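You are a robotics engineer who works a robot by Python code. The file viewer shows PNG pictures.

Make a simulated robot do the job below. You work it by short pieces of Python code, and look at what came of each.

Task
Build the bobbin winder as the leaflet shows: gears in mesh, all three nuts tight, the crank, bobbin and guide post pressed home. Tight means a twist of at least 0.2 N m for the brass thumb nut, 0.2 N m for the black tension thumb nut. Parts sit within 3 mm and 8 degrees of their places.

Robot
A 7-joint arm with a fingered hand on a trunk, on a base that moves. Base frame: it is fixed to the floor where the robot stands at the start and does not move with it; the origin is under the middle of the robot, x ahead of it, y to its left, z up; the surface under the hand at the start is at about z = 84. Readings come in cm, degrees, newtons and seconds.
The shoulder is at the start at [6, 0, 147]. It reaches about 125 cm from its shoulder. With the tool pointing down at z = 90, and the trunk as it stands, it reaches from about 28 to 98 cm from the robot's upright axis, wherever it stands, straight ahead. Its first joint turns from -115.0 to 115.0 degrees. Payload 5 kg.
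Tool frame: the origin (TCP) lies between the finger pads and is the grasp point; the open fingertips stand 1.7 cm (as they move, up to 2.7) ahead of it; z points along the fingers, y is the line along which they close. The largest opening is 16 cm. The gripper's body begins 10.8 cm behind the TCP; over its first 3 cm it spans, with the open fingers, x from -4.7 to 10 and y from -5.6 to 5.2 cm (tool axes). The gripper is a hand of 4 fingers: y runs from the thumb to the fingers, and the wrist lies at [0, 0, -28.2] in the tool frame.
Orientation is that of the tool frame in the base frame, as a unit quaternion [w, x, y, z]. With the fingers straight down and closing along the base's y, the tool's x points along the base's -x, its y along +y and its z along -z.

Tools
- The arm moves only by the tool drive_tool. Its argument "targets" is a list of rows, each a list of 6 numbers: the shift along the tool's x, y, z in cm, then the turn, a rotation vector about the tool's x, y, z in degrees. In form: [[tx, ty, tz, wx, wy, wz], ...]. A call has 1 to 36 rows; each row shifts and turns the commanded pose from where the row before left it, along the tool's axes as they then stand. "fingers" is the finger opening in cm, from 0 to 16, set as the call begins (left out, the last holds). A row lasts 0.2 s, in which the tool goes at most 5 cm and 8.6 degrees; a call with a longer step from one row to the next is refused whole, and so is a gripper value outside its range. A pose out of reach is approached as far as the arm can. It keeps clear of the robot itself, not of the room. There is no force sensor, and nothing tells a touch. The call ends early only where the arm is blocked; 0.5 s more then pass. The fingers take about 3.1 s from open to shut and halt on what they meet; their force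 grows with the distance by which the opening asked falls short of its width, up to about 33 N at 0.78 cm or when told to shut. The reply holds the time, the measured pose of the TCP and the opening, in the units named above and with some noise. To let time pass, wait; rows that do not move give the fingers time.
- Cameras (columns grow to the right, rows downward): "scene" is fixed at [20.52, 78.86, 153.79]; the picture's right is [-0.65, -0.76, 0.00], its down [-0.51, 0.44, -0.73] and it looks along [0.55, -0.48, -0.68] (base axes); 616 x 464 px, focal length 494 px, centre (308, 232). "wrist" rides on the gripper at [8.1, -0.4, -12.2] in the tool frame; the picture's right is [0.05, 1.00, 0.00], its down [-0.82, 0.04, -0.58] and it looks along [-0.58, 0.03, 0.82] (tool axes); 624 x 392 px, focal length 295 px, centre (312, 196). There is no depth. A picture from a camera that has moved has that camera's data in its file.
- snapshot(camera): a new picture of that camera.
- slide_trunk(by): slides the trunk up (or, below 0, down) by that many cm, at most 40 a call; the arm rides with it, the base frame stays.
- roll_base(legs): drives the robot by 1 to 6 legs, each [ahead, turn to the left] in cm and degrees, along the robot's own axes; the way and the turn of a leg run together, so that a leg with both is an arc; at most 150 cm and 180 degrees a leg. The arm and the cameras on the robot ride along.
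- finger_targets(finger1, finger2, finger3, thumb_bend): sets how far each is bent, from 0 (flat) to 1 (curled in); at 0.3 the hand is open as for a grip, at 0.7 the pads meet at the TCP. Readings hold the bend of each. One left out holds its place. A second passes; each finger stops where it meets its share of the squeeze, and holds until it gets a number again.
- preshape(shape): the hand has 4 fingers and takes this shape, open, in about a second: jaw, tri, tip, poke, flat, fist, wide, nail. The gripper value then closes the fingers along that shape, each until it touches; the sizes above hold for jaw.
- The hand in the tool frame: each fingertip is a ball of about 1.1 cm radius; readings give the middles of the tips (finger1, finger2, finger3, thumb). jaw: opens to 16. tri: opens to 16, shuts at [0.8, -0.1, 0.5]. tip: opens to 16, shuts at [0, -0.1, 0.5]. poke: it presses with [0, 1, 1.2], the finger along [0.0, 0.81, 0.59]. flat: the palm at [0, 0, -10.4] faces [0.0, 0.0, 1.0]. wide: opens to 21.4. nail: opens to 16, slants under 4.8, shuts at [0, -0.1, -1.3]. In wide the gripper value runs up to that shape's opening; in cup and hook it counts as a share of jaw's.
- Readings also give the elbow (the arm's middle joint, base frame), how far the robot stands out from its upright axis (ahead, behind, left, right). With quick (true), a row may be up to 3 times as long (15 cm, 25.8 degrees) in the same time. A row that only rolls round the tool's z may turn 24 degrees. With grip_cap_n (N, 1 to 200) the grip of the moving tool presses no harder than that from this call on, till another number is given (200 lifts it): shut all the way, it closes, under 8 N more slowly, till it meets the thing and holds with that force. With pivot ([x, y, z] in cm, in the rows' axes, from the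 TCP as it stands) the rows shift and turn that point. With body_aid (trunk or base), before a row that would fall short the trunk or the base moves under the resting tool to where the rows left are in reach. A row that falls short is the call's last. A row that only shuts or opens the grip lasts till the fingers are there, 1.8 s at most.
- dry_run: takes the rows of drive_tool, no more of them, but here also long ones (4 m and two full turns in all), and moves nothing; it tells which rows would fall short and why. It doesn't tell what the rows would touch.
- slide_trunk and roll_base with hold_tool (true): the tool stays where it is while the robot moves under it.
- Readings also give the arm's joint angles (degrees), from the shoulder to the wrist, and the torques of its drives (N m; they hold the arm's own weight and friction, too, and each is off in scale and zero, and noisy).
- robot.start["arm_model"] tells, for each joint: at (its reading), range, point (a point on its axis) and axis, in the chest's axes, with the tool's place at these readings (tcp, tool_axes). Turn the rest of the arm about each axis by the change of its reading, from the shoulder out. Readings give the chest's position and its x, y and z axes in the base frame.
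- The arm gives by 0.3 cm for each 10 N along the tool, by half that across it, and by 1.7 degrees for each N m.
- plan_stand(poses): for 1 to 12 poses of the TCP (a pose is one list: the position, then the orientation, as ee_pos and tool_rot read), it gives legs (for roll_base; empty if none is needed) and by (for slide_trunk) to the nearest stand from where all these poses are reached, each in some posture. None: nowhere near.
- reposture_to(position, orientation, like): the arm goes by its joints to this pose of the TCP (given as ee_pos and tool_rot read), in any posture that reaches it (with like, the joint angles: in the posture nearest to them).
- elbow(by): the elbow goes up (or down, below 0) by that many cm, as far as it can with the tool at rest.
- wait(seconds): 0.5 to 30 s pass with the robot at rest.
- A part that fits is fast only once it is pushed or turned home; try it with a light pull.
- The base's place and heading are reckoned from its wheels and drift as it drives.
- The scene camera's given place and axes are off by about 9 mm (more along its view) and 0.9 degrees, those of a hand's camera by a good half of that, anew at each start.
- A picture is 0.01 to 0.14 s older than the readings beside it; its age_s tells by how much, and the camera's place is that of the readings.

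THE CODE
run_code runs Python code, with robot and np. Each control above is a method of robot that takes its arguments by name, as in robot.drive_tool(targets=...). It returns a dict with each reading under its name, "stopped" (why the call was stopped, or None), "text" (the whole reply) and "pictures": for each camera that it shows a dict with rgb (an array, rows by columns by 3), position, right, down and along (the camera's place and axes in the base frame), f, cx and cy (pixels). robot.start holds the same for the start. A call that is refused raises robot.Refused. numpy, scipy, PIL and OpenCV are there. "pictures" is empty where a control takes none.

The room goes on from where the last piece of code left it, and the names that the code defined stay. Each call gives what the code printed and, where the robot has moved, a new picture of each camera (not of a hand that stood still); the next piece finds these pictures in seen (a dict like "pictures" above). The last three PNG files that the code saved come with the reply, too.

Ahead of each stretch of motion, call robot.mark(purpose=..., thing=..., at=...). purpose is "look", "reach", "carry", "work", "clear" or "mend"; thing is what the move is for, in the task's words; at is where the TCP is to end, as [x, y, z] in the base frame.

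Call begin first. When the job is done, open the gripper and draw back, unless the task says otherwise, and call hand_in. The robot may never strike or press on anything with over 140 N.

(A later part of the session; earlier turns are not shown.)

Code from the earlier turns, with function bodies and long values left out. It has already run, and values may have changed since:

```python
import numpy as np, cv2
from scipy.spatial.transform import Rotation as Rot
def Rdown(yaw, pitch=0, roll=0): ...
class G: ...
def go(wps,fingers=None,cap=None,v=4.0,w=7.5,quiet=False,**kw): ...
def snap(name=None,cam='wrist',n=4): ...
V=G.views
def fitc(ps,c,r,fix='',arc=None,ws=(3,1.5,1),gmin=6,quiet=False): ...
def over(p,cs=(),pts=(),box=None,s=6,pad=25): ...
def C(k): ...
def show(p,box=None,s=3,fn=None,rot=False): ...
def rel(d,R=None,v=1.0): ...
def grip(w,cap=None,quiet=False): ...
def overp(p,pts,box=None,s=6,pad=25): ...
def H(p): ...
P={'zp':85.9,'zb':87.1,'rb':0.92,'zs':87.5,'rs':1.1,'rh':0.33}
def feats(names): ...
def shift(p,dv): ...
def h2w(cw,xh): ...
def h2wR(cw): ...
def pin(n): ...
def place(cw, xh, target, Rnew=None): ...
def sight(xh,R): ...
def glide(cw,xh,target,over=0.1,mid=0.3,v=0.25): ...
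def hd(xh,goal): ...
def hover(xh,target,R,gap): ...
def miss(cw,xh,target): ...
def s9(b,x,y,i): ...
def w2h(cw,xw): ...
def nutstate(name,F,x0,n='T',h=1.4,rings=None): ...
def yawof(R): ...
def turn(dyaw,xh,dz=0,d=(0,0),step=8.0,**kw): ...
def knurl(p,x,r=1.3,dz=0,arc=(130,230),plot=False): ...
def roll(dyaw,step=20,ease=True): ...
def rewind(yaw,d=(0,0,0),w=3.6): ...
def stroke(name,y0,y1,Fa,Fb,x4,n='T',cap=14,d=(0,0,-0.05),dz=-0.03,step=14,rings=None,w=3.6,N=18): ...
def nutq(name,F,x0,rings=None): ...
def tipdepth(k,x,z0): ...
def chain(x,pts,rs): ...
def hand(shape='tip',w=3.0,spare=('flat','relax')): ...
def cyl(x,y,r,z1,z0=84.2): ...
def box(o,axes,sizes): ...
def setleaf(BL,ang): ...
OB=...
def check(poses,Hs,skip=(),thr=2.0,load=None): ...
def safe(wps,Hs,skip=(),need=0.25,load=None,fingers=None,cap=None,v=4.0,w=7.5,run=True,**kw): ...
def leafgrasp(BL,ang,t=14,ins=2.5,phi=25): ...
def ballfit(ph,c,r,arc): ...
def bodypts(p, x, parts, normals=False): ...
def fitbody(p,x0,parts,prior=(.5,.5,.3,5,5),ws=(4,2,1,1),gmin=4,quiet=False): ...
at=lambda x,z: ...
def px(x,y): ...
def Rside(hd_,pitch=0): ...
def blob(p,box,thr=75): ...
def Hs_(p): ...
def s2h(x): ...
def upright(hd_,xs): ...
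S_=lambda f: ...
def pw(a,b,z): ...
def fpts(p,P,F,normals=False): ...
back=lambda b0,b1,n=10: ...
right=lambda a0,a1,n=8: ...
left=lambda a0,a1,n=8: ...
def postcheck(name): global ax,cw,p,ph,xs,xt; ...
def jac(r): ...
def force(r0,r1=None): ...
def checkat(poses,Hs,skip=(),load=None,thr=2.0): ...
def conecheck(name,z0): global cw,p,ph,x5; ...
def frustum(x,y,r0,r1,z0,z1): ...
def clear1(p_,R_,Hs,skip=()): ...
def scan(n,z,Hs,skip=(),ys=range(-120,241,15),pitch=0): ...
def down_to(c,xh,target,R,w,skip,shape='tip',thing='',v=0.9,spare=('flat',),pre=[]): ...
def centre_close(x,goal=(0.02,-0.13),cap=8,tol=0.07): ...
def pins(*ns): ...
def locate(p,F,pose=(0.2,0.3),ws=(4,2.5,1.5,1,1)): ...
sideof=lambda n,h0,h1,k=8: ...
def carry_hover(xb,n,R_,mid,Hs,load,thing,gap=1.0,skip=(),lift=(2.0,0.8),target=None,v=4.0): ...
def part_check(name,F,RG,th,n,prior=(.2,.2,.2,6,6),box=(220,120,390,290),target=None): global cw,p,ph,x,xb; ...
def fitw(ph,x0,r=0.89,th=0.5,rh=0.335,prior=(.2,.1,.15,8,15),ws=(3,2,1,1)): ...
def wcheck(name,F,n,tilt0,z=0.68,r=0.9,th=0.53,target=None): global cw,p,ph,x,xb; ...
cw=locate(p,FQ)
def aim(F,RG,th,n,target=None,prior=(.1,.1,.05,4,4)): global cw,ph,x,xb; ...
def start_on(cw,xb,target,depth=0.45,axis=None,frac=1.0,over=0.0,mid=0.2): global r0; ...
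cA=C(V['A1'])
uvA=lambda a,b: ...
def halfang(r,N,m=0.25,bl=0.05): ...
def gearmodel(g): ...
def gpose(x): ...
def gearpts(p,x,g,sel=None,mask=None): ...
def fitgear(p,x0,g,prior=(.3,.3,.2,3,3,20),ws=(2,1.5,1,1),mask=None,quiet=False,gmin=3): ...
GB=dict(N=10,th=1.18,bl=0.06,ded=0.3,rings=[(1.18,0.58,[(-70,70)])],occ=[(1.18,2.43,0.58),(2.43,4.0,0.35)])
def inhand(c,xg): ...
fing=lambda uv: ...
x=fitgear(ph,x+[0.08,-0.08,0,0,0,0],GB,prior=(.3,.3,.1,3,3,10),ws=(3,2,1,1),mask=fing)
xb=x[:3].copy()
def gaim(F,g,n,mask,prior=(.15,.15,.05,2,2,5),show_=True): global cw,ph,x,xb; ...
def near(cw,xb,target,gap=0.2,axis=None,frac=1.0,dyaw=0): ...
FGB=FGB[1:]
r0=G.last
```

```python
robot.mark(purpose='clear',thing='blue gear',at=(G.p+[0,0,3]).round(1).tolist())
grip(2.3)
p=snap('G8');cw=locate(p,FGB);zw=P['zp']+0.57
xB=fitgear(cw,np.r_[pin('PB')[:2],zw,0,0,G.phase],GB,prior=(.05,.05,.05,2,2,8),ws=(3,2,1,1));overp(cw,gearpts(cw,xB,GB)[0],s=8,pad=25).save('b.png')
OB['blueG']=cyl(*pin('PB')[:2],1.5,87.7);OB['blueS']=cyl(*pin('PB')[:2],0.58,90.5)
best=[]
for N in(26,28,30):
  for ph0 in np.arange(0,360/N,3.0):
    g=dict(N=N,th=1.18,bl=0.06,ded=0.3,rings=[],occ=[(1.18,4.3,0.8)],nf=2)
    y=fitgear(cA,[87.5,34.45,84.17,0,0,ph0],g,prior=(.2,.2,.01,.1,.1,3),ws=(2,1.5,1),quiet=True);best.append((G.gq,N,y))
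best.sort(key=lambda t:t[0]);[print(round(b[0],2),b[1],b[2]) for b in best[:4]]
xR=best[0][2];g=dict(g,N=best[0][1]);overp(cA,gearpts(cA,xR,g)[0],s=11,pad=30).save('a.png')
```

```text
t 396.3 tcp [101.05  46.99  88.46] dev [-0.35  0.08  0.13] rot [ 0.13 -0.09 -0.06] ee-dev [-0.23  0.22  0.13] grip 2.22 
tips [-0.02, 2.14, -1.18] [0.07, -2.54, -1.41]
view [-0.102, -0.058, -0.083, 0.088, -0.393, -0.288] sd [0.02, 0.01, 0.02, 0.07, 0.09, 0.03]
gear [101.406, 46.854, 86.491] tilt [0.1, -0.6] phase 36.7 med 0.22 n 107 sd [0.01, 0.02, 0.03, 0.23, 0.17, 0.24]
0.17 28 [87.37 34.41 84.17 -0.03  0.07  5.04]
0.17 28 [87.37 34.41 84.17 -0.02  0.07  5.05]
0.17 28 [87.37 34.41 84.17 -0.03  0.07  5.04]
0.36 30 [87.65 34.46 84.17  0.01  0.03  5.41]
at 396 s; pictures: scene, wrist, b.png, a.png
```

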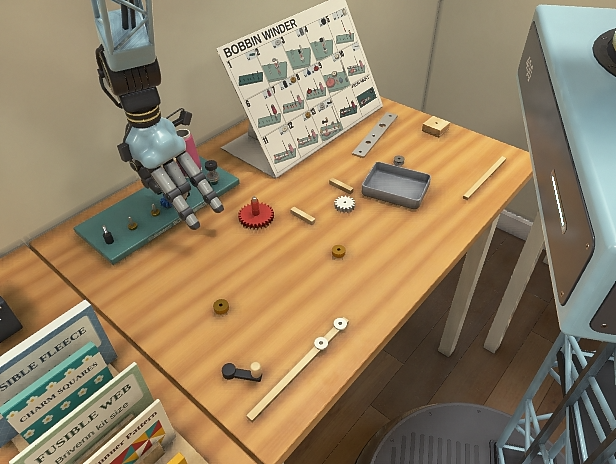

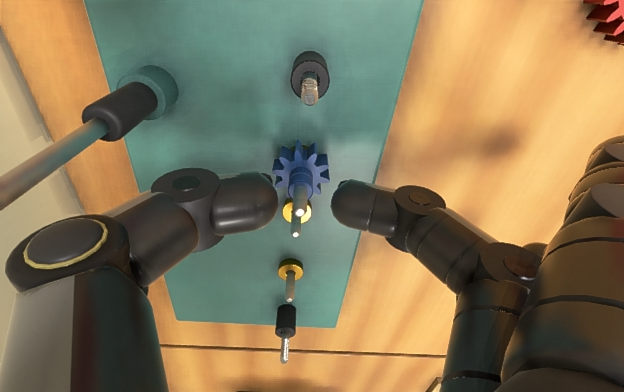

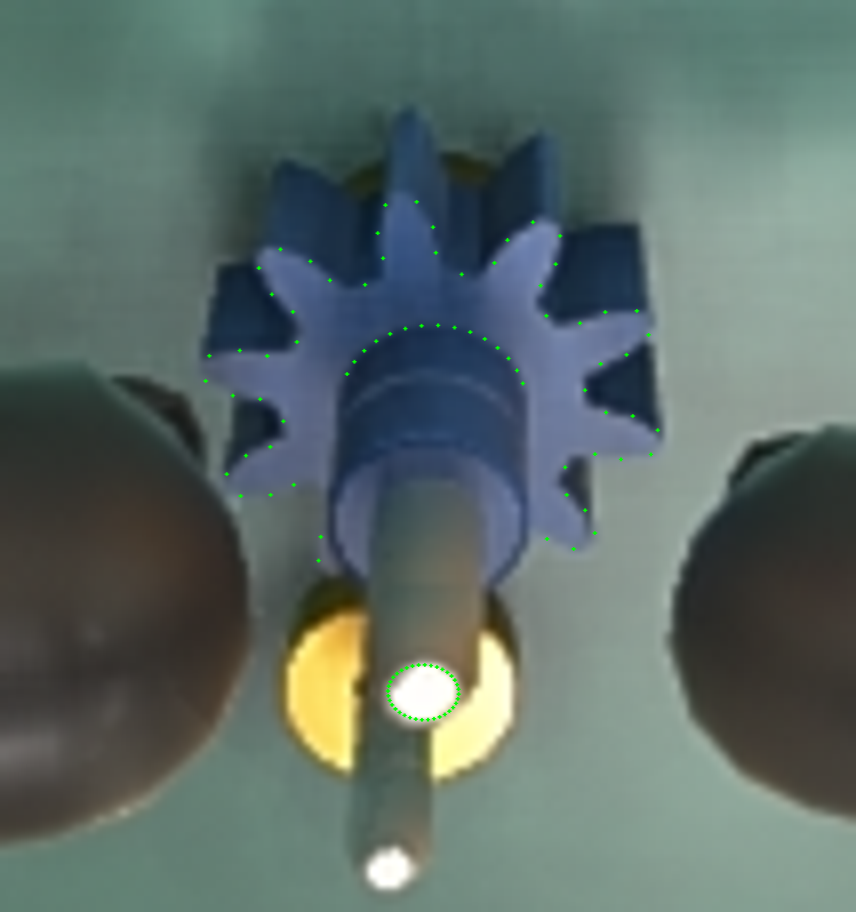

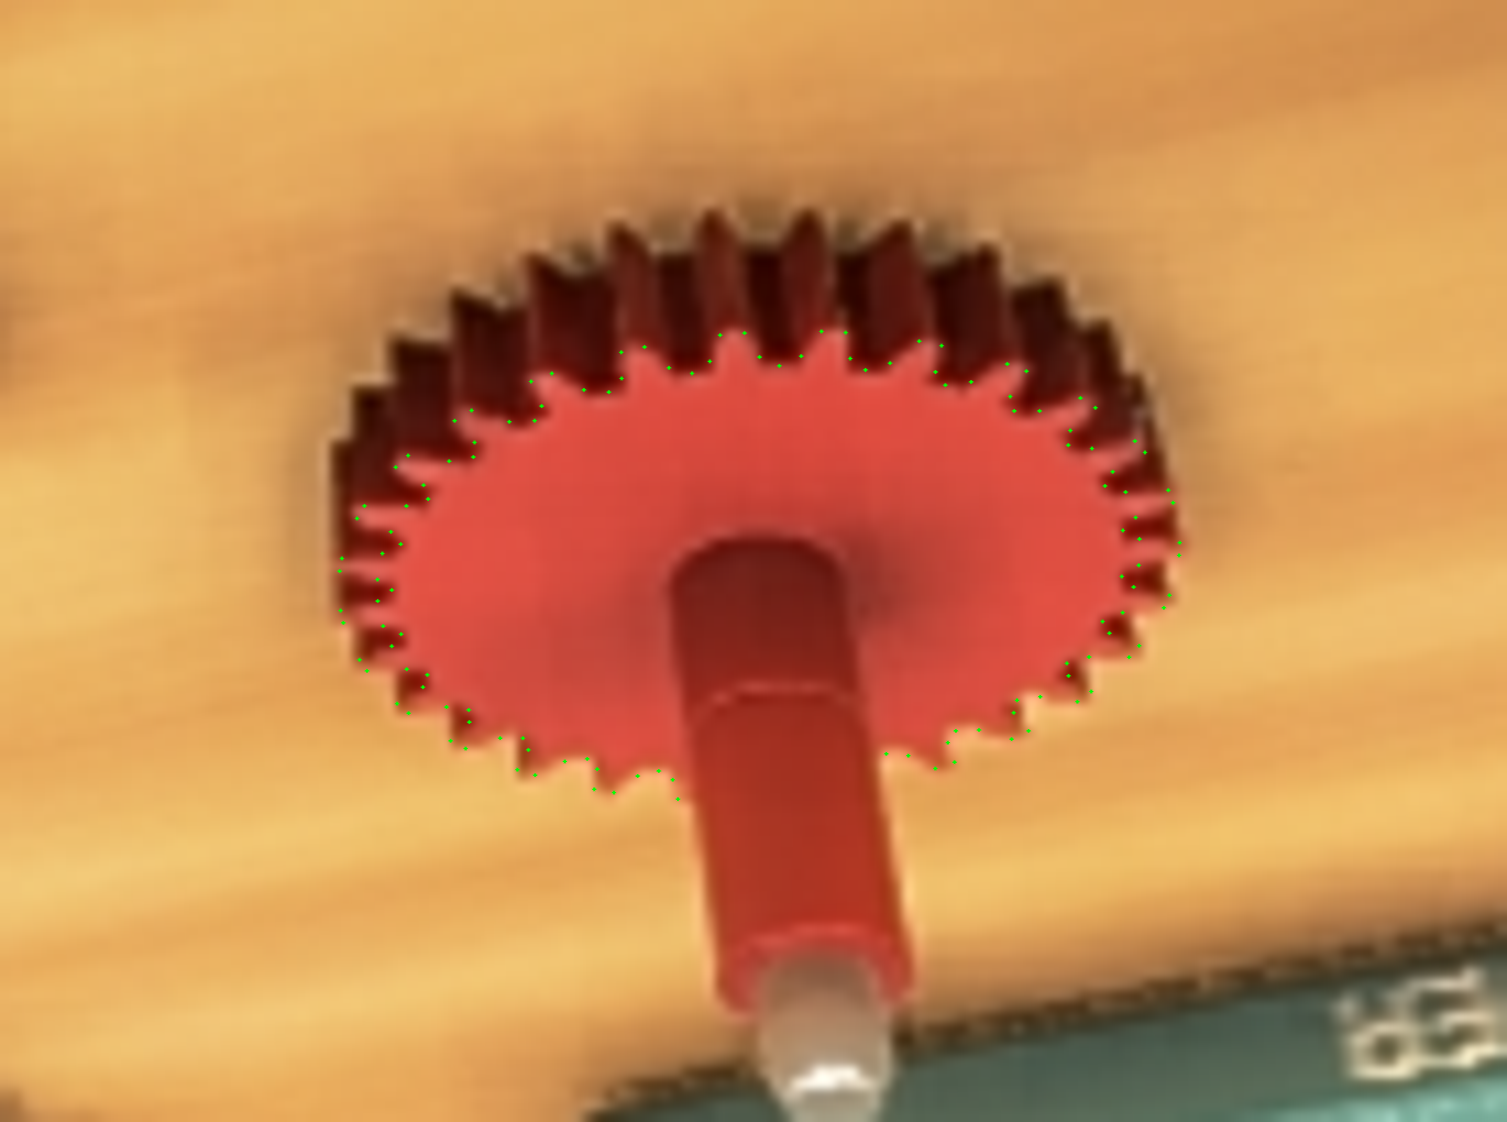

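```python
OB['red']=cyl(87.37,34.41,3.8,85.4);OB['redS']=cyl(87.37,34.41,0.8,89.5)
R_=Rdown(91)
W=[rel([-0.1,0,3.0],v=1.2),rel([-5,0,4.6],v=3),(np.array([89,37,93.]),R_),(np.array([87.3,34.4,90.8]),R_,1.5)]
robot.mark(purpose='reach',thing='red gear',at=W[-1][0].round(1).tolist())
safe(W,hand('nail',2.3),skip=('PB','bwB','table','blueS','blueG'))
p=snap('R1');c=C(p)
GR=dict(N=28,th=1.18,bl=0.06,ded=0.3,rings=[],occ=[(1.18,4.5,0.78),(4.5,5.3,0.5)],nf=2)
nof=lambda uv:(uv[:,1]<168)
xg=fitgear(c,xR,GR,prior=(.3,.3,.05,.2,.2,2),ws=(3,2,1,1),mask=nof);overp(c,gearpts(c,xg,GR,mask=nof)[0],box=(235,60,370,215),s=9).save('a.png')
```

```text
clear: eyelet/body 0.3@0, post2/body 0.8@0, post2/pinch 1.3@0, sleeve/pinch 1.4@0, redS/pinch 1.8@11, eyelet/pinch 1.8@2 of 12
t 399.0 tcp [86.99 34.4  90.89] dev [-0.31 -0.    0.09] rot [ 0.17  0.37 -0.04] ee-dev [-0.21  0.1   0.11] grip 2.21 
gear [87.448, 34.576, 84.116] tilt [-0.0, 0.1] phase 5.0 med 0.21 n 98 sd [0.01, 0.01, 0.03, 0.18, 0.17, 0.09]
at 399 s; pictures: scene, wrist, a.png
```

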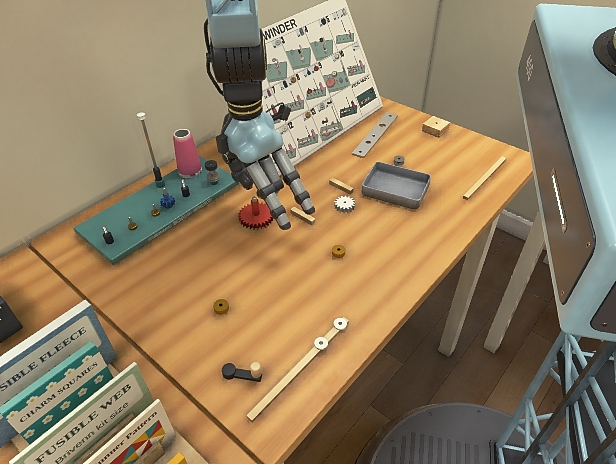

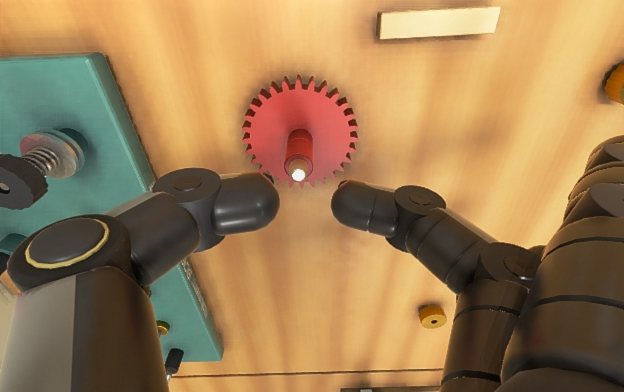

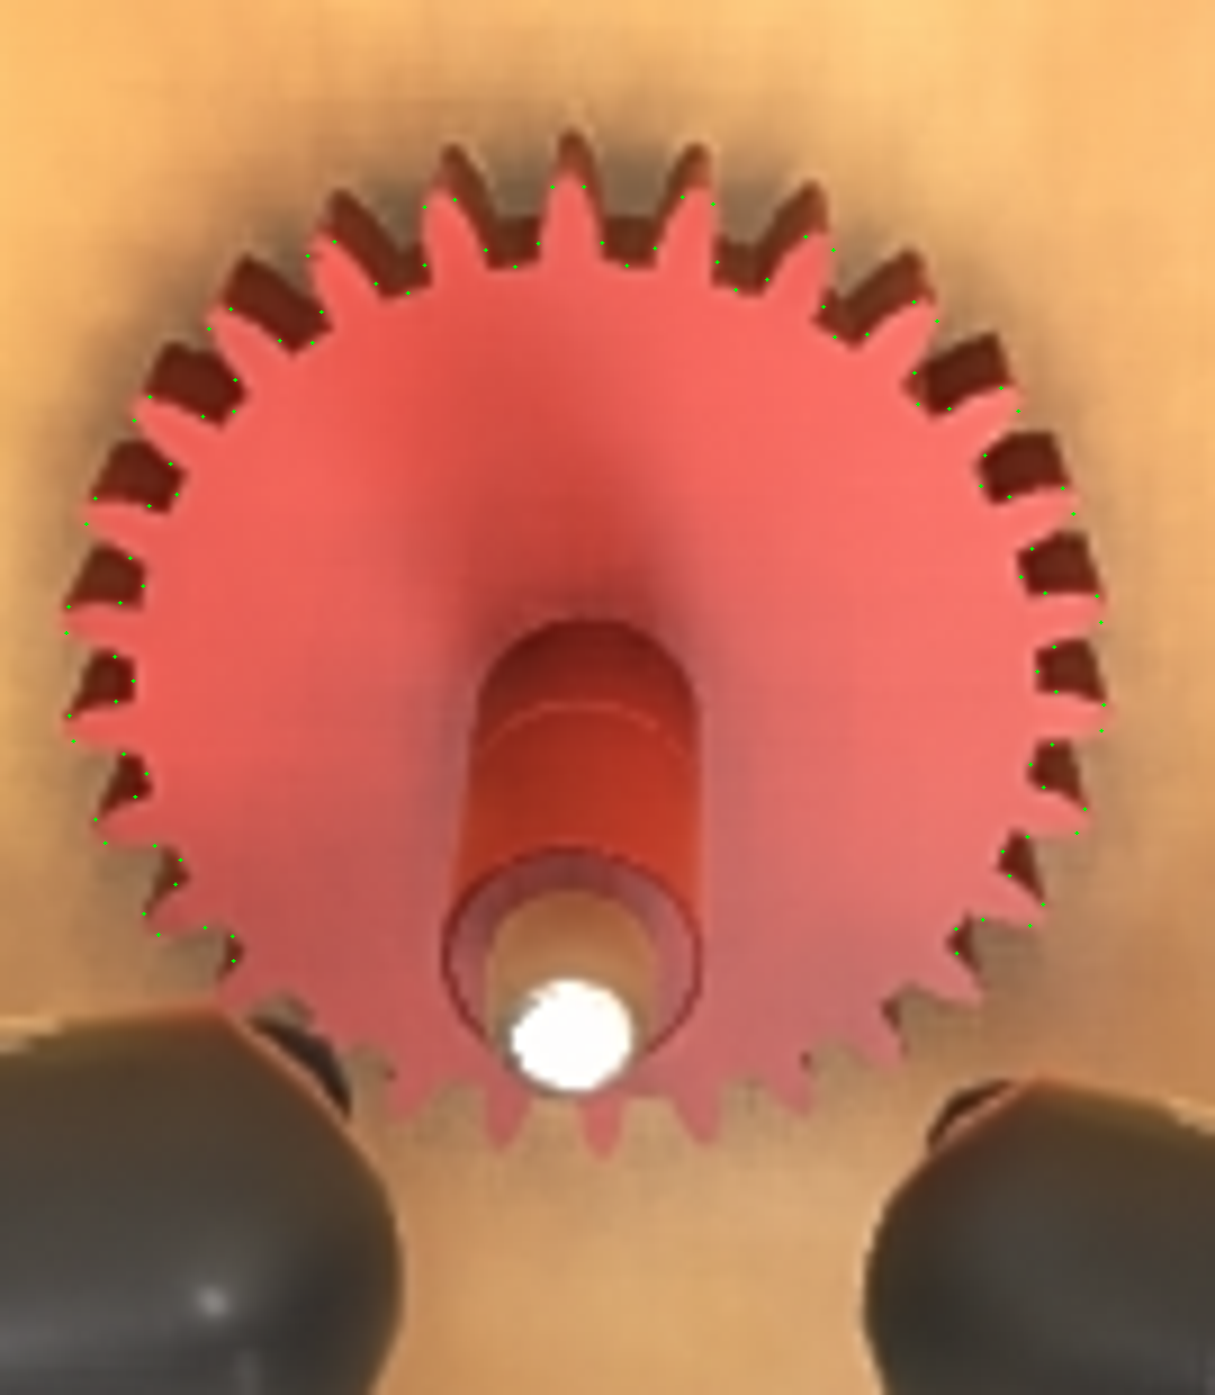

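```python
hb=fitc(c,np.r_[xg[:2],xg[2]+1.18],0.78,fix='xy',arc=[(-70,70)]);ht=fitc(c,np.r_[xg[:2],88.45],0.78,fix='xy',arc=[(-120,120)],ws=(3,2,1));tp=fitc(c,np.r_[xg[:2],89.35],0.33,fix='xy',ws=(3,2,1))
print(hb[2]-xg[2],ht[2]-xg[2],tp[2]-xg[2]);over(c,[hb,ht,tp],s=14,pad=10).save('b.png')
HT=ht[2]-xg[2];assert 4.0<HT<4.8
GR['rings']=[(hb[2]-xg[2],hb[3],[(-70,70)]),(tp[2]-xg[2],tp[3],None)];GR['occ']=[(1.18,HT,0.78),(HT,tp[2]-xg[2],0.5)]
down_to(c,[0.0,-0.25,-(HT-0.5)],xg[:3],R_,2.7,('red','redS',('table','pinch')),shape='nail',thing='red gear')
p=snap('R2');ph=H(p);x=fitgear(ph,inhand(C(p),xg),GR,prior=(.3,.3,.15,.7,.7,2),ws=(3,2,1,1),mask=lambda uv:(uv[:,1]<168)|(np.abs(uv[:,0]-302)<15));overp(ph,gearpts(ph,x,GR)[0],s=8,pad=25).save('a.png')
```

```text
c [87.448, 34.576, 85.302] r 0.791 med 0.11 n 29
c [87.448, 34.576, 88.695] r 0.808 med 0.15 n 49
c [87.448, 34.576, 89.514] r 0.366 med 0.16 n 72
1.1857285689063417 4.578332202257187 5.39751516680866
clear: all > 2.0 of 6
t 400.5 tcp [87.41 34.72 88.18] dev [-0.13  0.16  0.07] rot [ 0.14  0.3  -0.06] ee-dev [-0.27  0.18  0.19] grip 2.5 
gear [-0.127, -0.187, -4.18] tilt [-0.4, 0.4] phase -85.9 med 0.20 n 134 sd [0.01, 0.01, 0.03, 0.12, 0.16, 0.11]
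at 401 s; pictures: scene, wrist, b.png, a.png
```

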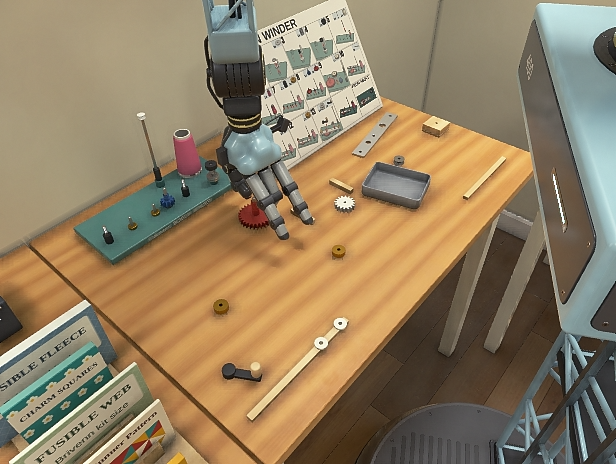

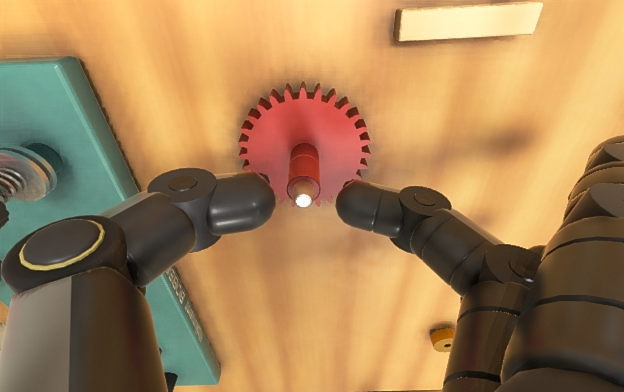

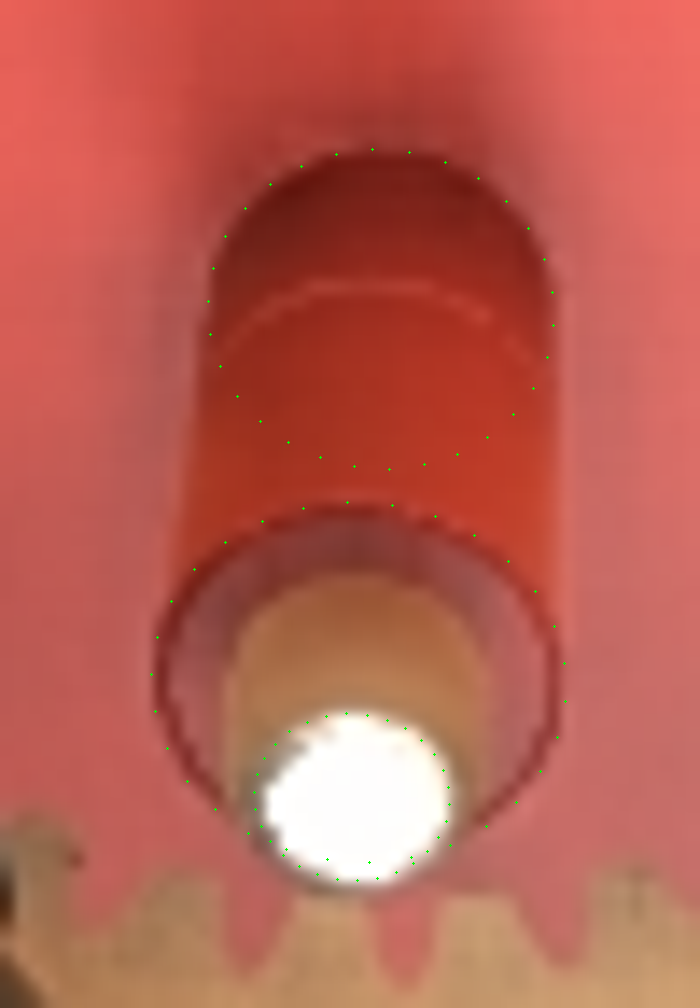

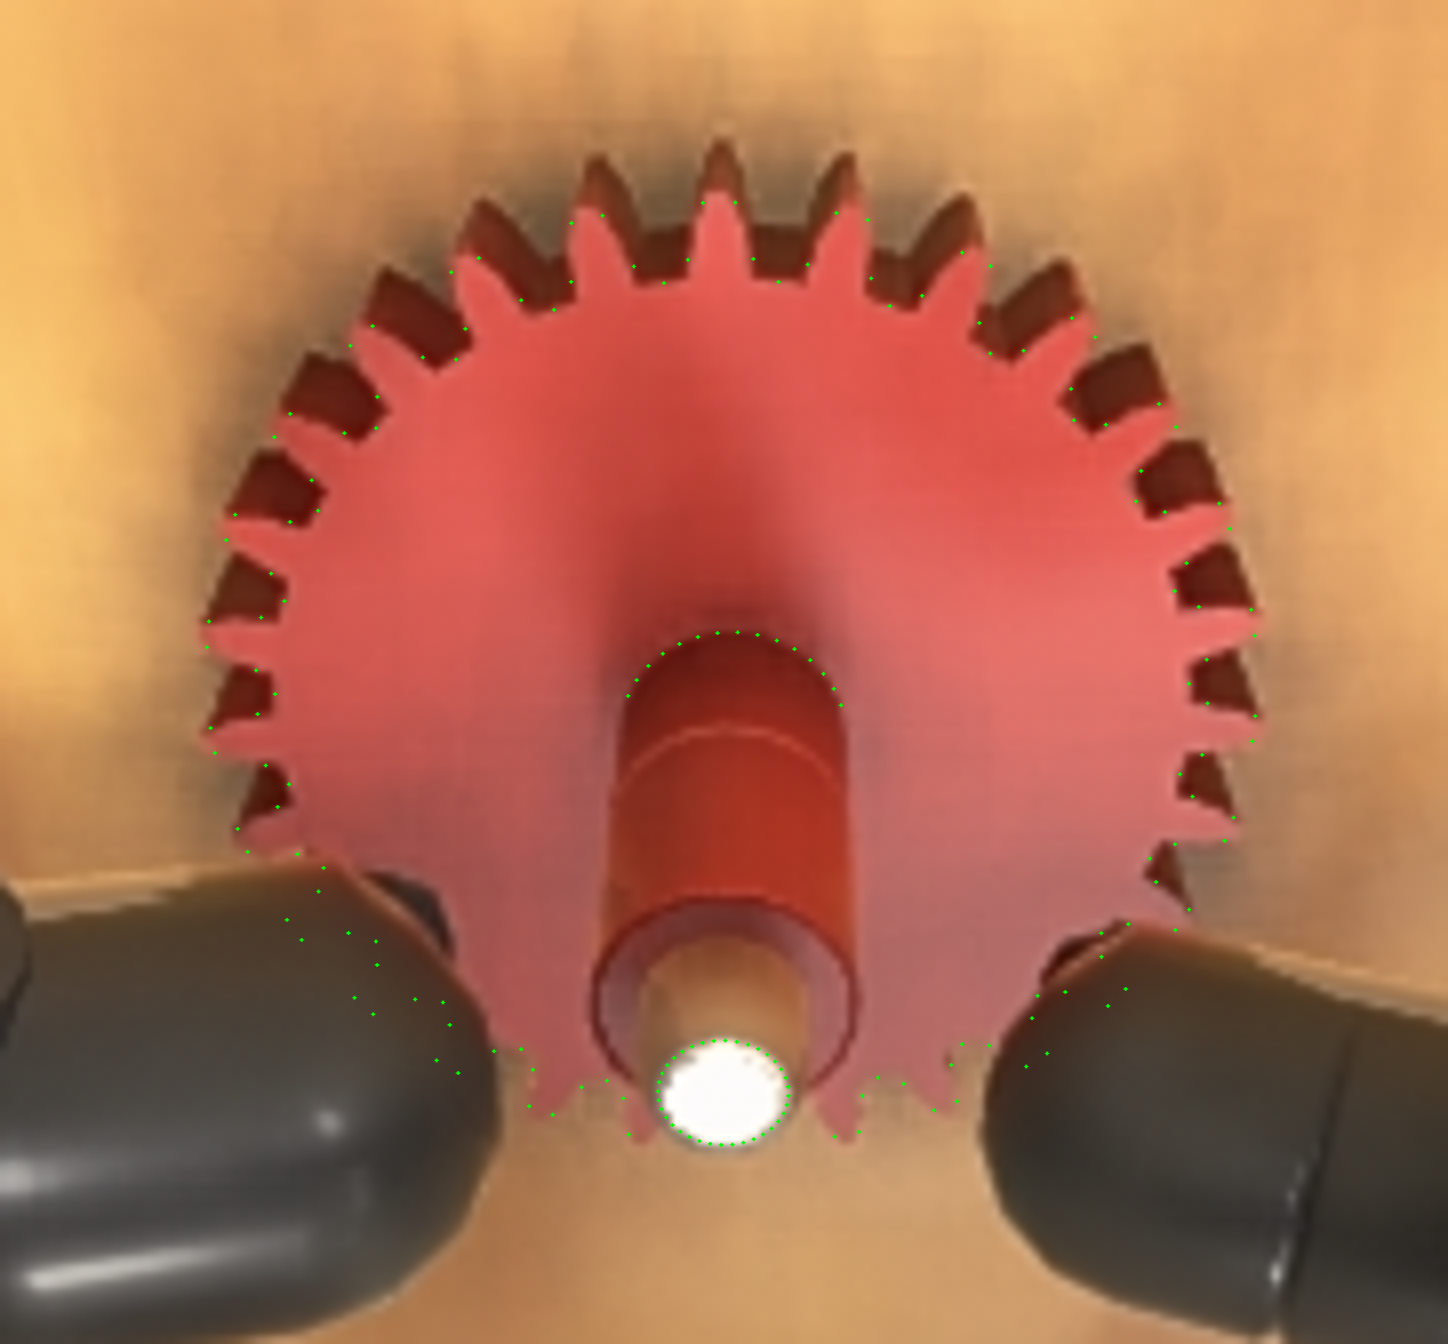

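```python
go([rel(hd(x,[-0.03,-0.23,-3.98]),v=0.08)],quiet=True);grip(0,9)
p=snap('R3');ph=H(p)
fingR=lambda uv:(uv[:,1]<169)|(np.abs(uv[:,0]-302)<np.interp(uv[:,1],[169,186,196],[26,12,9]))
x=fitgear(ph,np.r_[-0.03,-0.25,-3.98,0,0,x[5]],GR,prior=(.3,.3,.15,3,3,3),ws=(4,2,1,1),mask=fingR);overp(ph,gearpts(ph,x,GR,mask=fingR)[0],s=8,pad=25).save('a.png')
```

```text
t 403.0 tcp [87.37 34.47 88.02] dev [-0.13  0.    0.11] rot [ 0.12  0.18 -0.15] ee-dev [-0.26  0.02  0.14] grip 0.95 
tips [0.0, 1.29, -1.22] [0.04, -1.91, -1.4]
gear [0.106, -0.256, -4.003] tilt [-0.4, 0.5] phase -85.9 med 0.21 n 128 sd [0.01, 0.01, 0.02, 0.12, 0.16, 0.11]
at 403 s; pictures: scene, wrist, a.png
```

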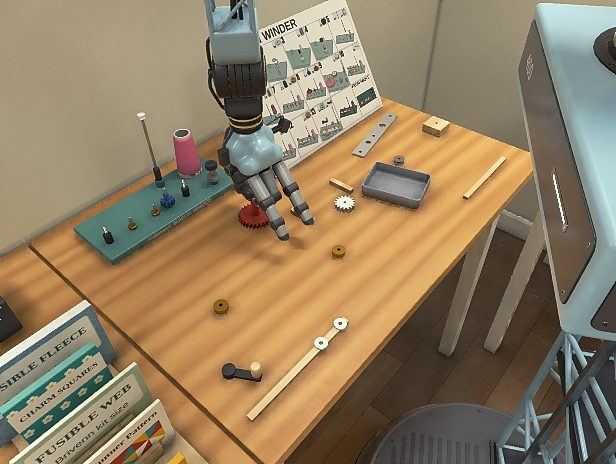

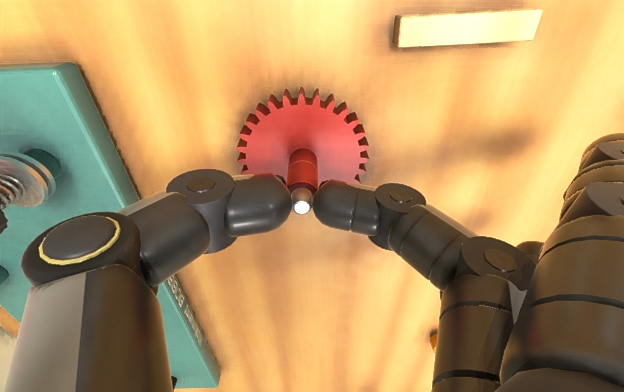

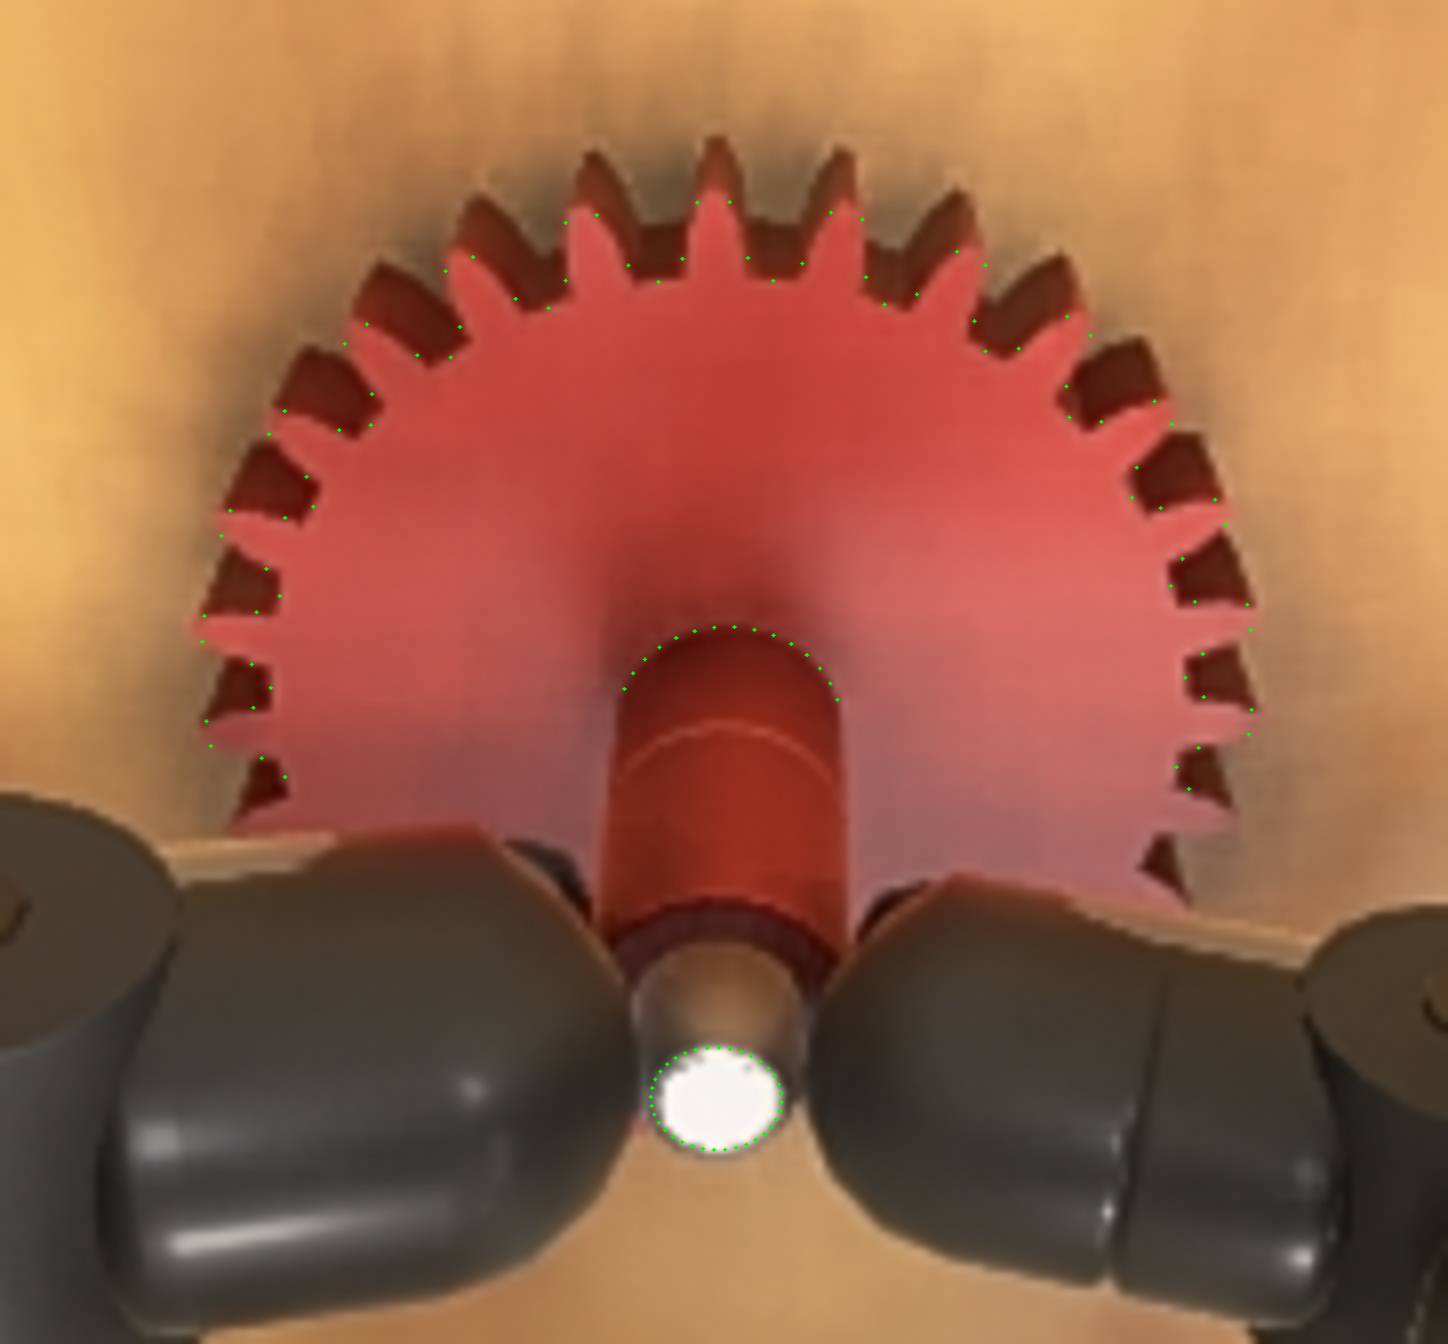

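```python
OB.pop('red');OB.pop('redS')
xb=x[:3].copy();G.pdev=np.array([-0.24,-0.05,0.08]);R_=Rdown(96.8)
LR=[(3.2*np.cos(t),-0.27+3.2*np.sin(t),3.45,0.55) for t in np.arange(20)*np.pi/10]
carry_hover(xb,'PR',R_,lambda h:[rel([0,2,5.5],v=2),(np.array([91,51,95.]),R_,3),(h+[-3,-0.8,1.8],R_,2.5),(h-1.0*sight(xb,R_),R_,1.5)],hand('nail',1.0),LR,'red gear',gap=0.5,lift=(2.0,0.8))
p=snap('R4');show(p,None,2,'b.png')
FGR=feats(['PW.tip','SL.tip','SL.upper'])+[back(7,18,10),left(-4,-1.5,6),left(1.5,4.5,6),('ring',('PWx','PWy'),'zp','rbw',[(-70,70)],36)];P['rbw']=0.89
gaim(FGR,GR,'PR',fingR)
```

```text
clear: PW/load 1.6@17, SL/load 1.6@17, spL/load 1.8@17 of 18
t 407.1 tcp [100.28  55.41  93.36] dev [-0.18  0.08  0.29] rot [ 0.09  0.16 -0.14] ee-dev [-0.27  0.24  0.19] grip 0.25 
view [0.016, -0.032, 0.036, -0.246, 0.2, -0.148] sd [0.04, 0.04, 0.04, 0.16, 0.11, 0.06]
gear [-0.062, -0.314, -4.023] tilt [-3.1, 1.7] phase -88.3 med 0.60 n 118 sd [0.02, 0.01, 0.04, 0.2, 0.28, 0.16]
gap 0.70 miss at meeting [ 0.1  -0.03] pdev [-0.18  0.    0.3 ]
foot [ 0.14 -0.37  0.7 ] axis [-0.051, 0.026, 0.998] phase 8.3
at 407 s; pictures: scene, wrist, b.png, a.png
```

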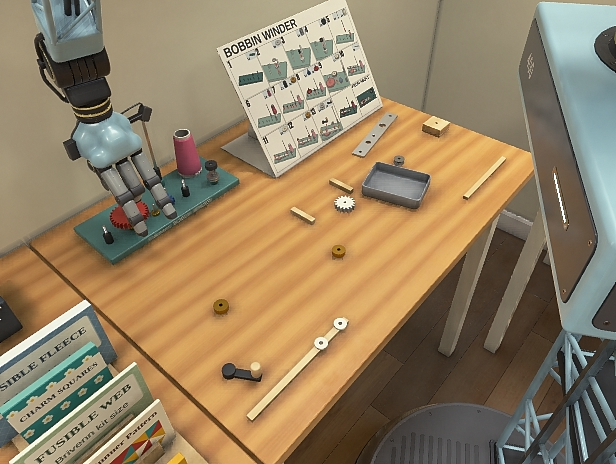

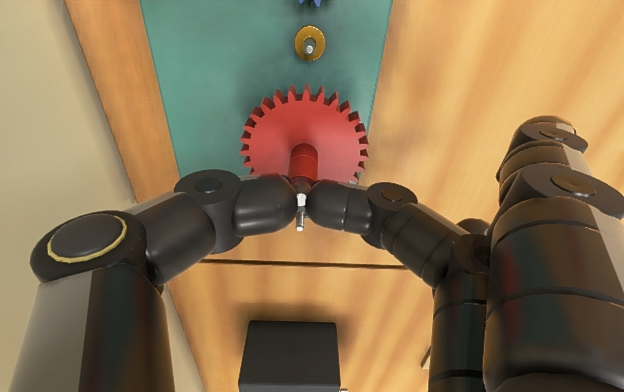

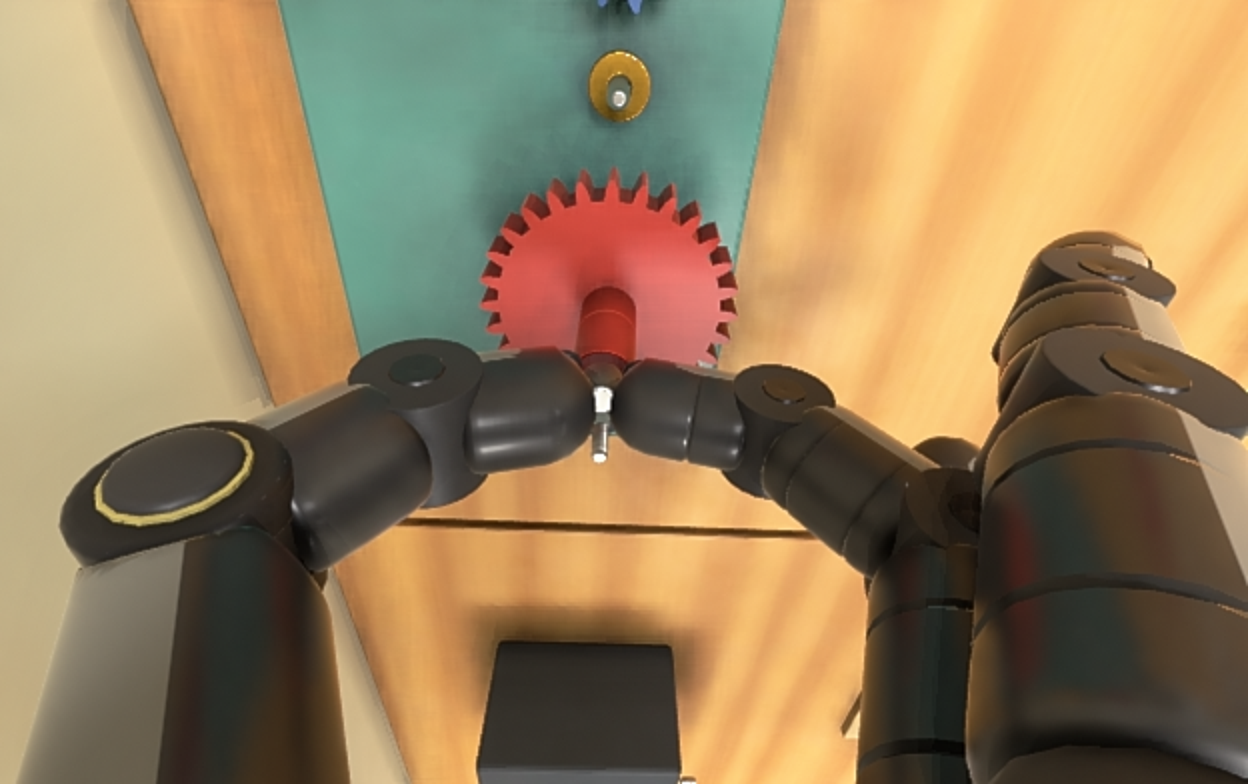

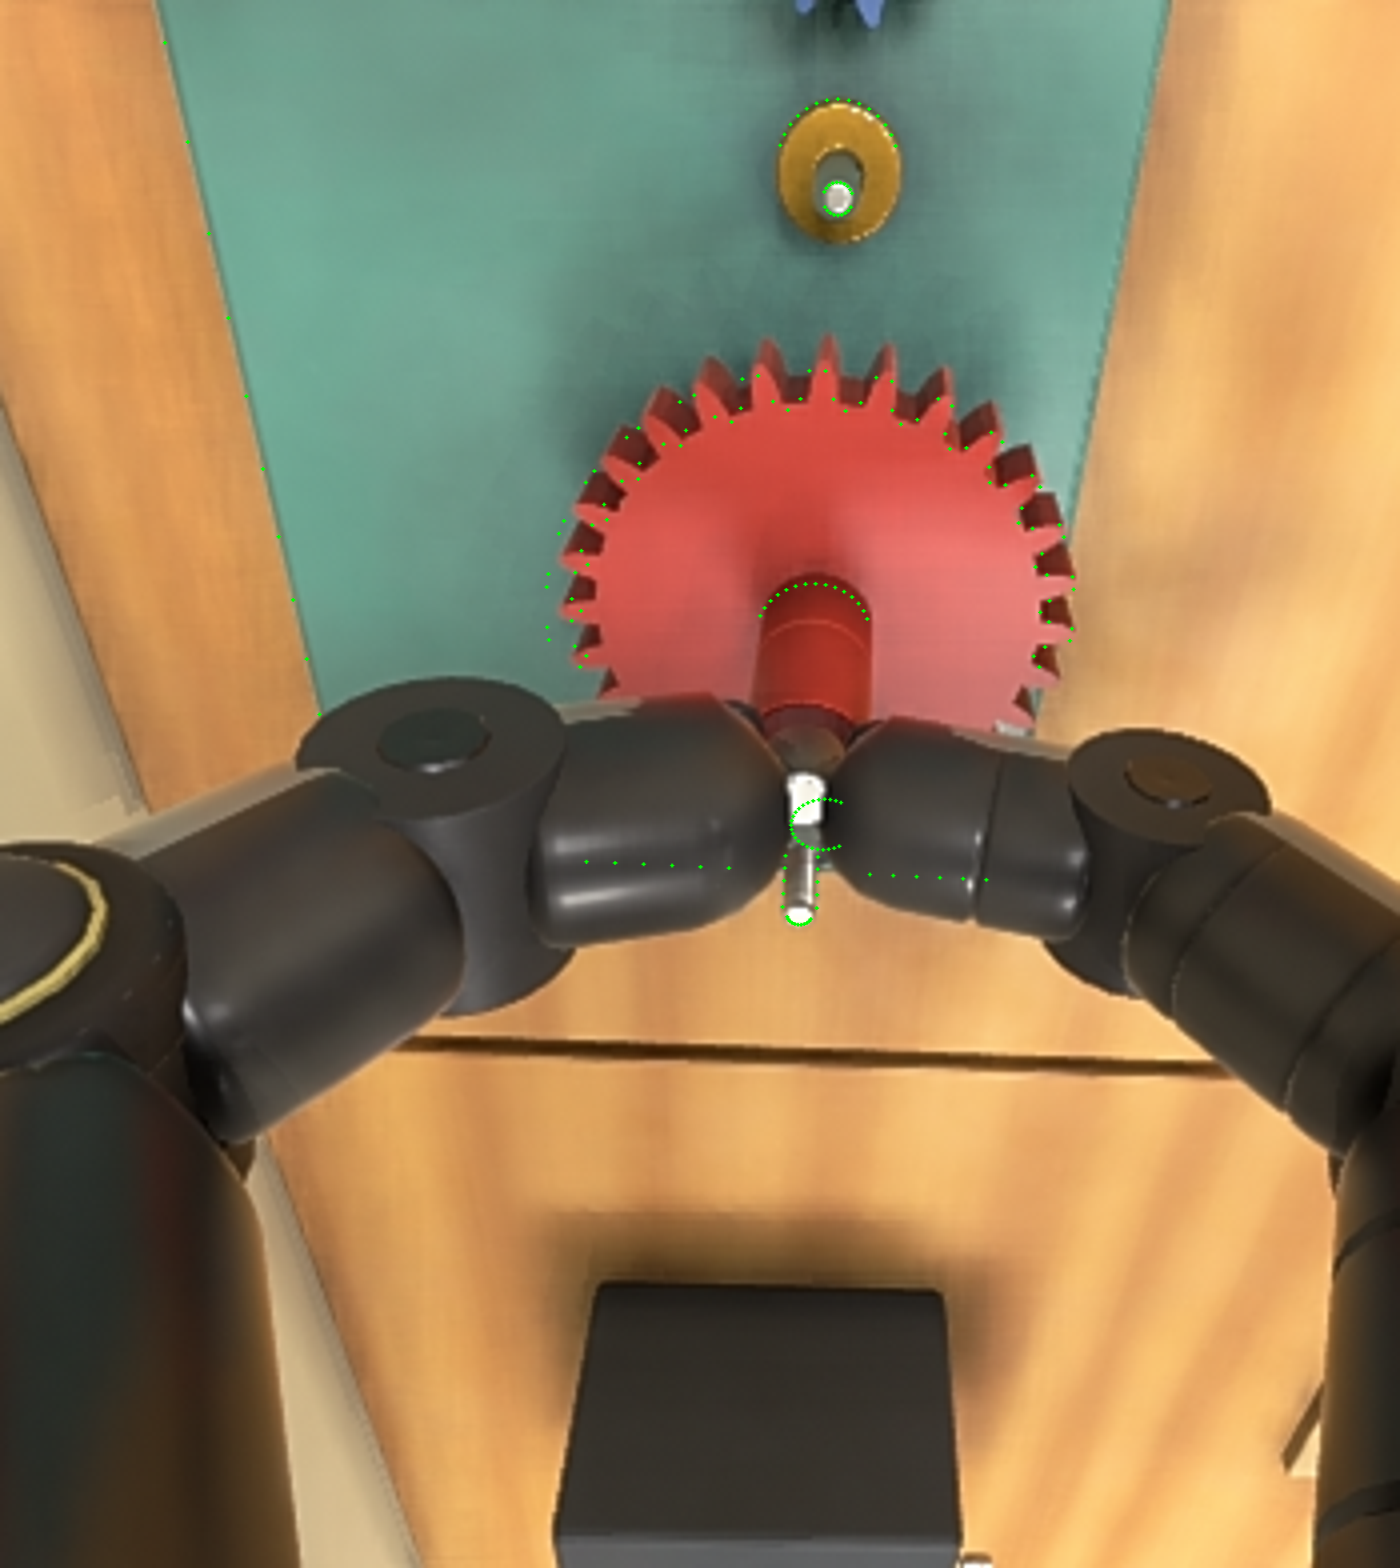

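```python
GR2=dict(GR,rings=[GR['rings'][0],(HT,0.8,[(-40,40)])])
fingR=lambda uv:(uv[:,1]<169)|(np.abs(uv[:,0]-302)<np.interp(uv[:,1],[169,180,184],[26,12,6]))
res=[]
for z in(-4.5,-4.7,-4.9):
    for x0 in(-0.1,0.1):
        y=fitgear(ph,[x0,-0.2,z,0,0,-87.5],GR2,prior=(.3,.3,.3,3,3,2),ws=(3,2,1,1),mask=fingR,quiet=True);res.append((G.gq,y))
res.sort(key=lambda t:t[0]);[print(round(a,2),b) for a,b in res];x=res[0][1]
FGR=feats(['PW.tip','SL.tip'])+[sideof('SL',3.0,4.0,4),back(6,17,10),('ring',('PWx','PWy'),'zp','rbw',[(-70,70)],36),('ring',('PWx','PWy'),'zbw','rbw',[(110,250)],36)];P['zbw']=P['zp']+0.55
gaim(FGR,GR2,'PR',fingR);print(force(V['R3']['read']))
overp(ph,gearpts(ph,x,GR2,mask=fingR)[0],box=(230,75,380,240),s=8).save('b.png')
```

```text
0.16 [  0.08  -0.17  -4.61   1.45   1.11 -88.71]
0.16 [  0.08  -0.17  -4.61   1.45   1.11 -88.71]
0.16 [  0.08  -0.16  -4.61   1.46   1.1  -88.71]
0.16 [  0.08  -0.16  -4.61   1.45   1.1  -88.71]
0.18 [  0.09  -0.18  -4.64   0.79   0.99 -88.89]
0.45 [  0.17  -0.15  -5.02   1.06  -8.92 -88.84]
view [0.04, -0.009, 0.051, -0.345, 0.229, -0.064] sd [0.04, 0.05, 0.03, 0.16, 0.11, 0.06]
gear [0.079, -0.165, -4.609] tilt [1.5, 1.1] phase -88.7 med 0.16 n 106 sd [0.01, 0.01, 0.02, 0.21, 0.17, 0.11]
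gap 0.12 miss at meeting [-0.03 -0.21] pdev [-0.18  0.    0.3 ]
foot [-0.03 -0.26  0.12] axis [0.03, 0.027, 0.999] phase 7.9
[ 1.3 -0.1  6.8]
at 407 s; pictures: a.png, b.png
```

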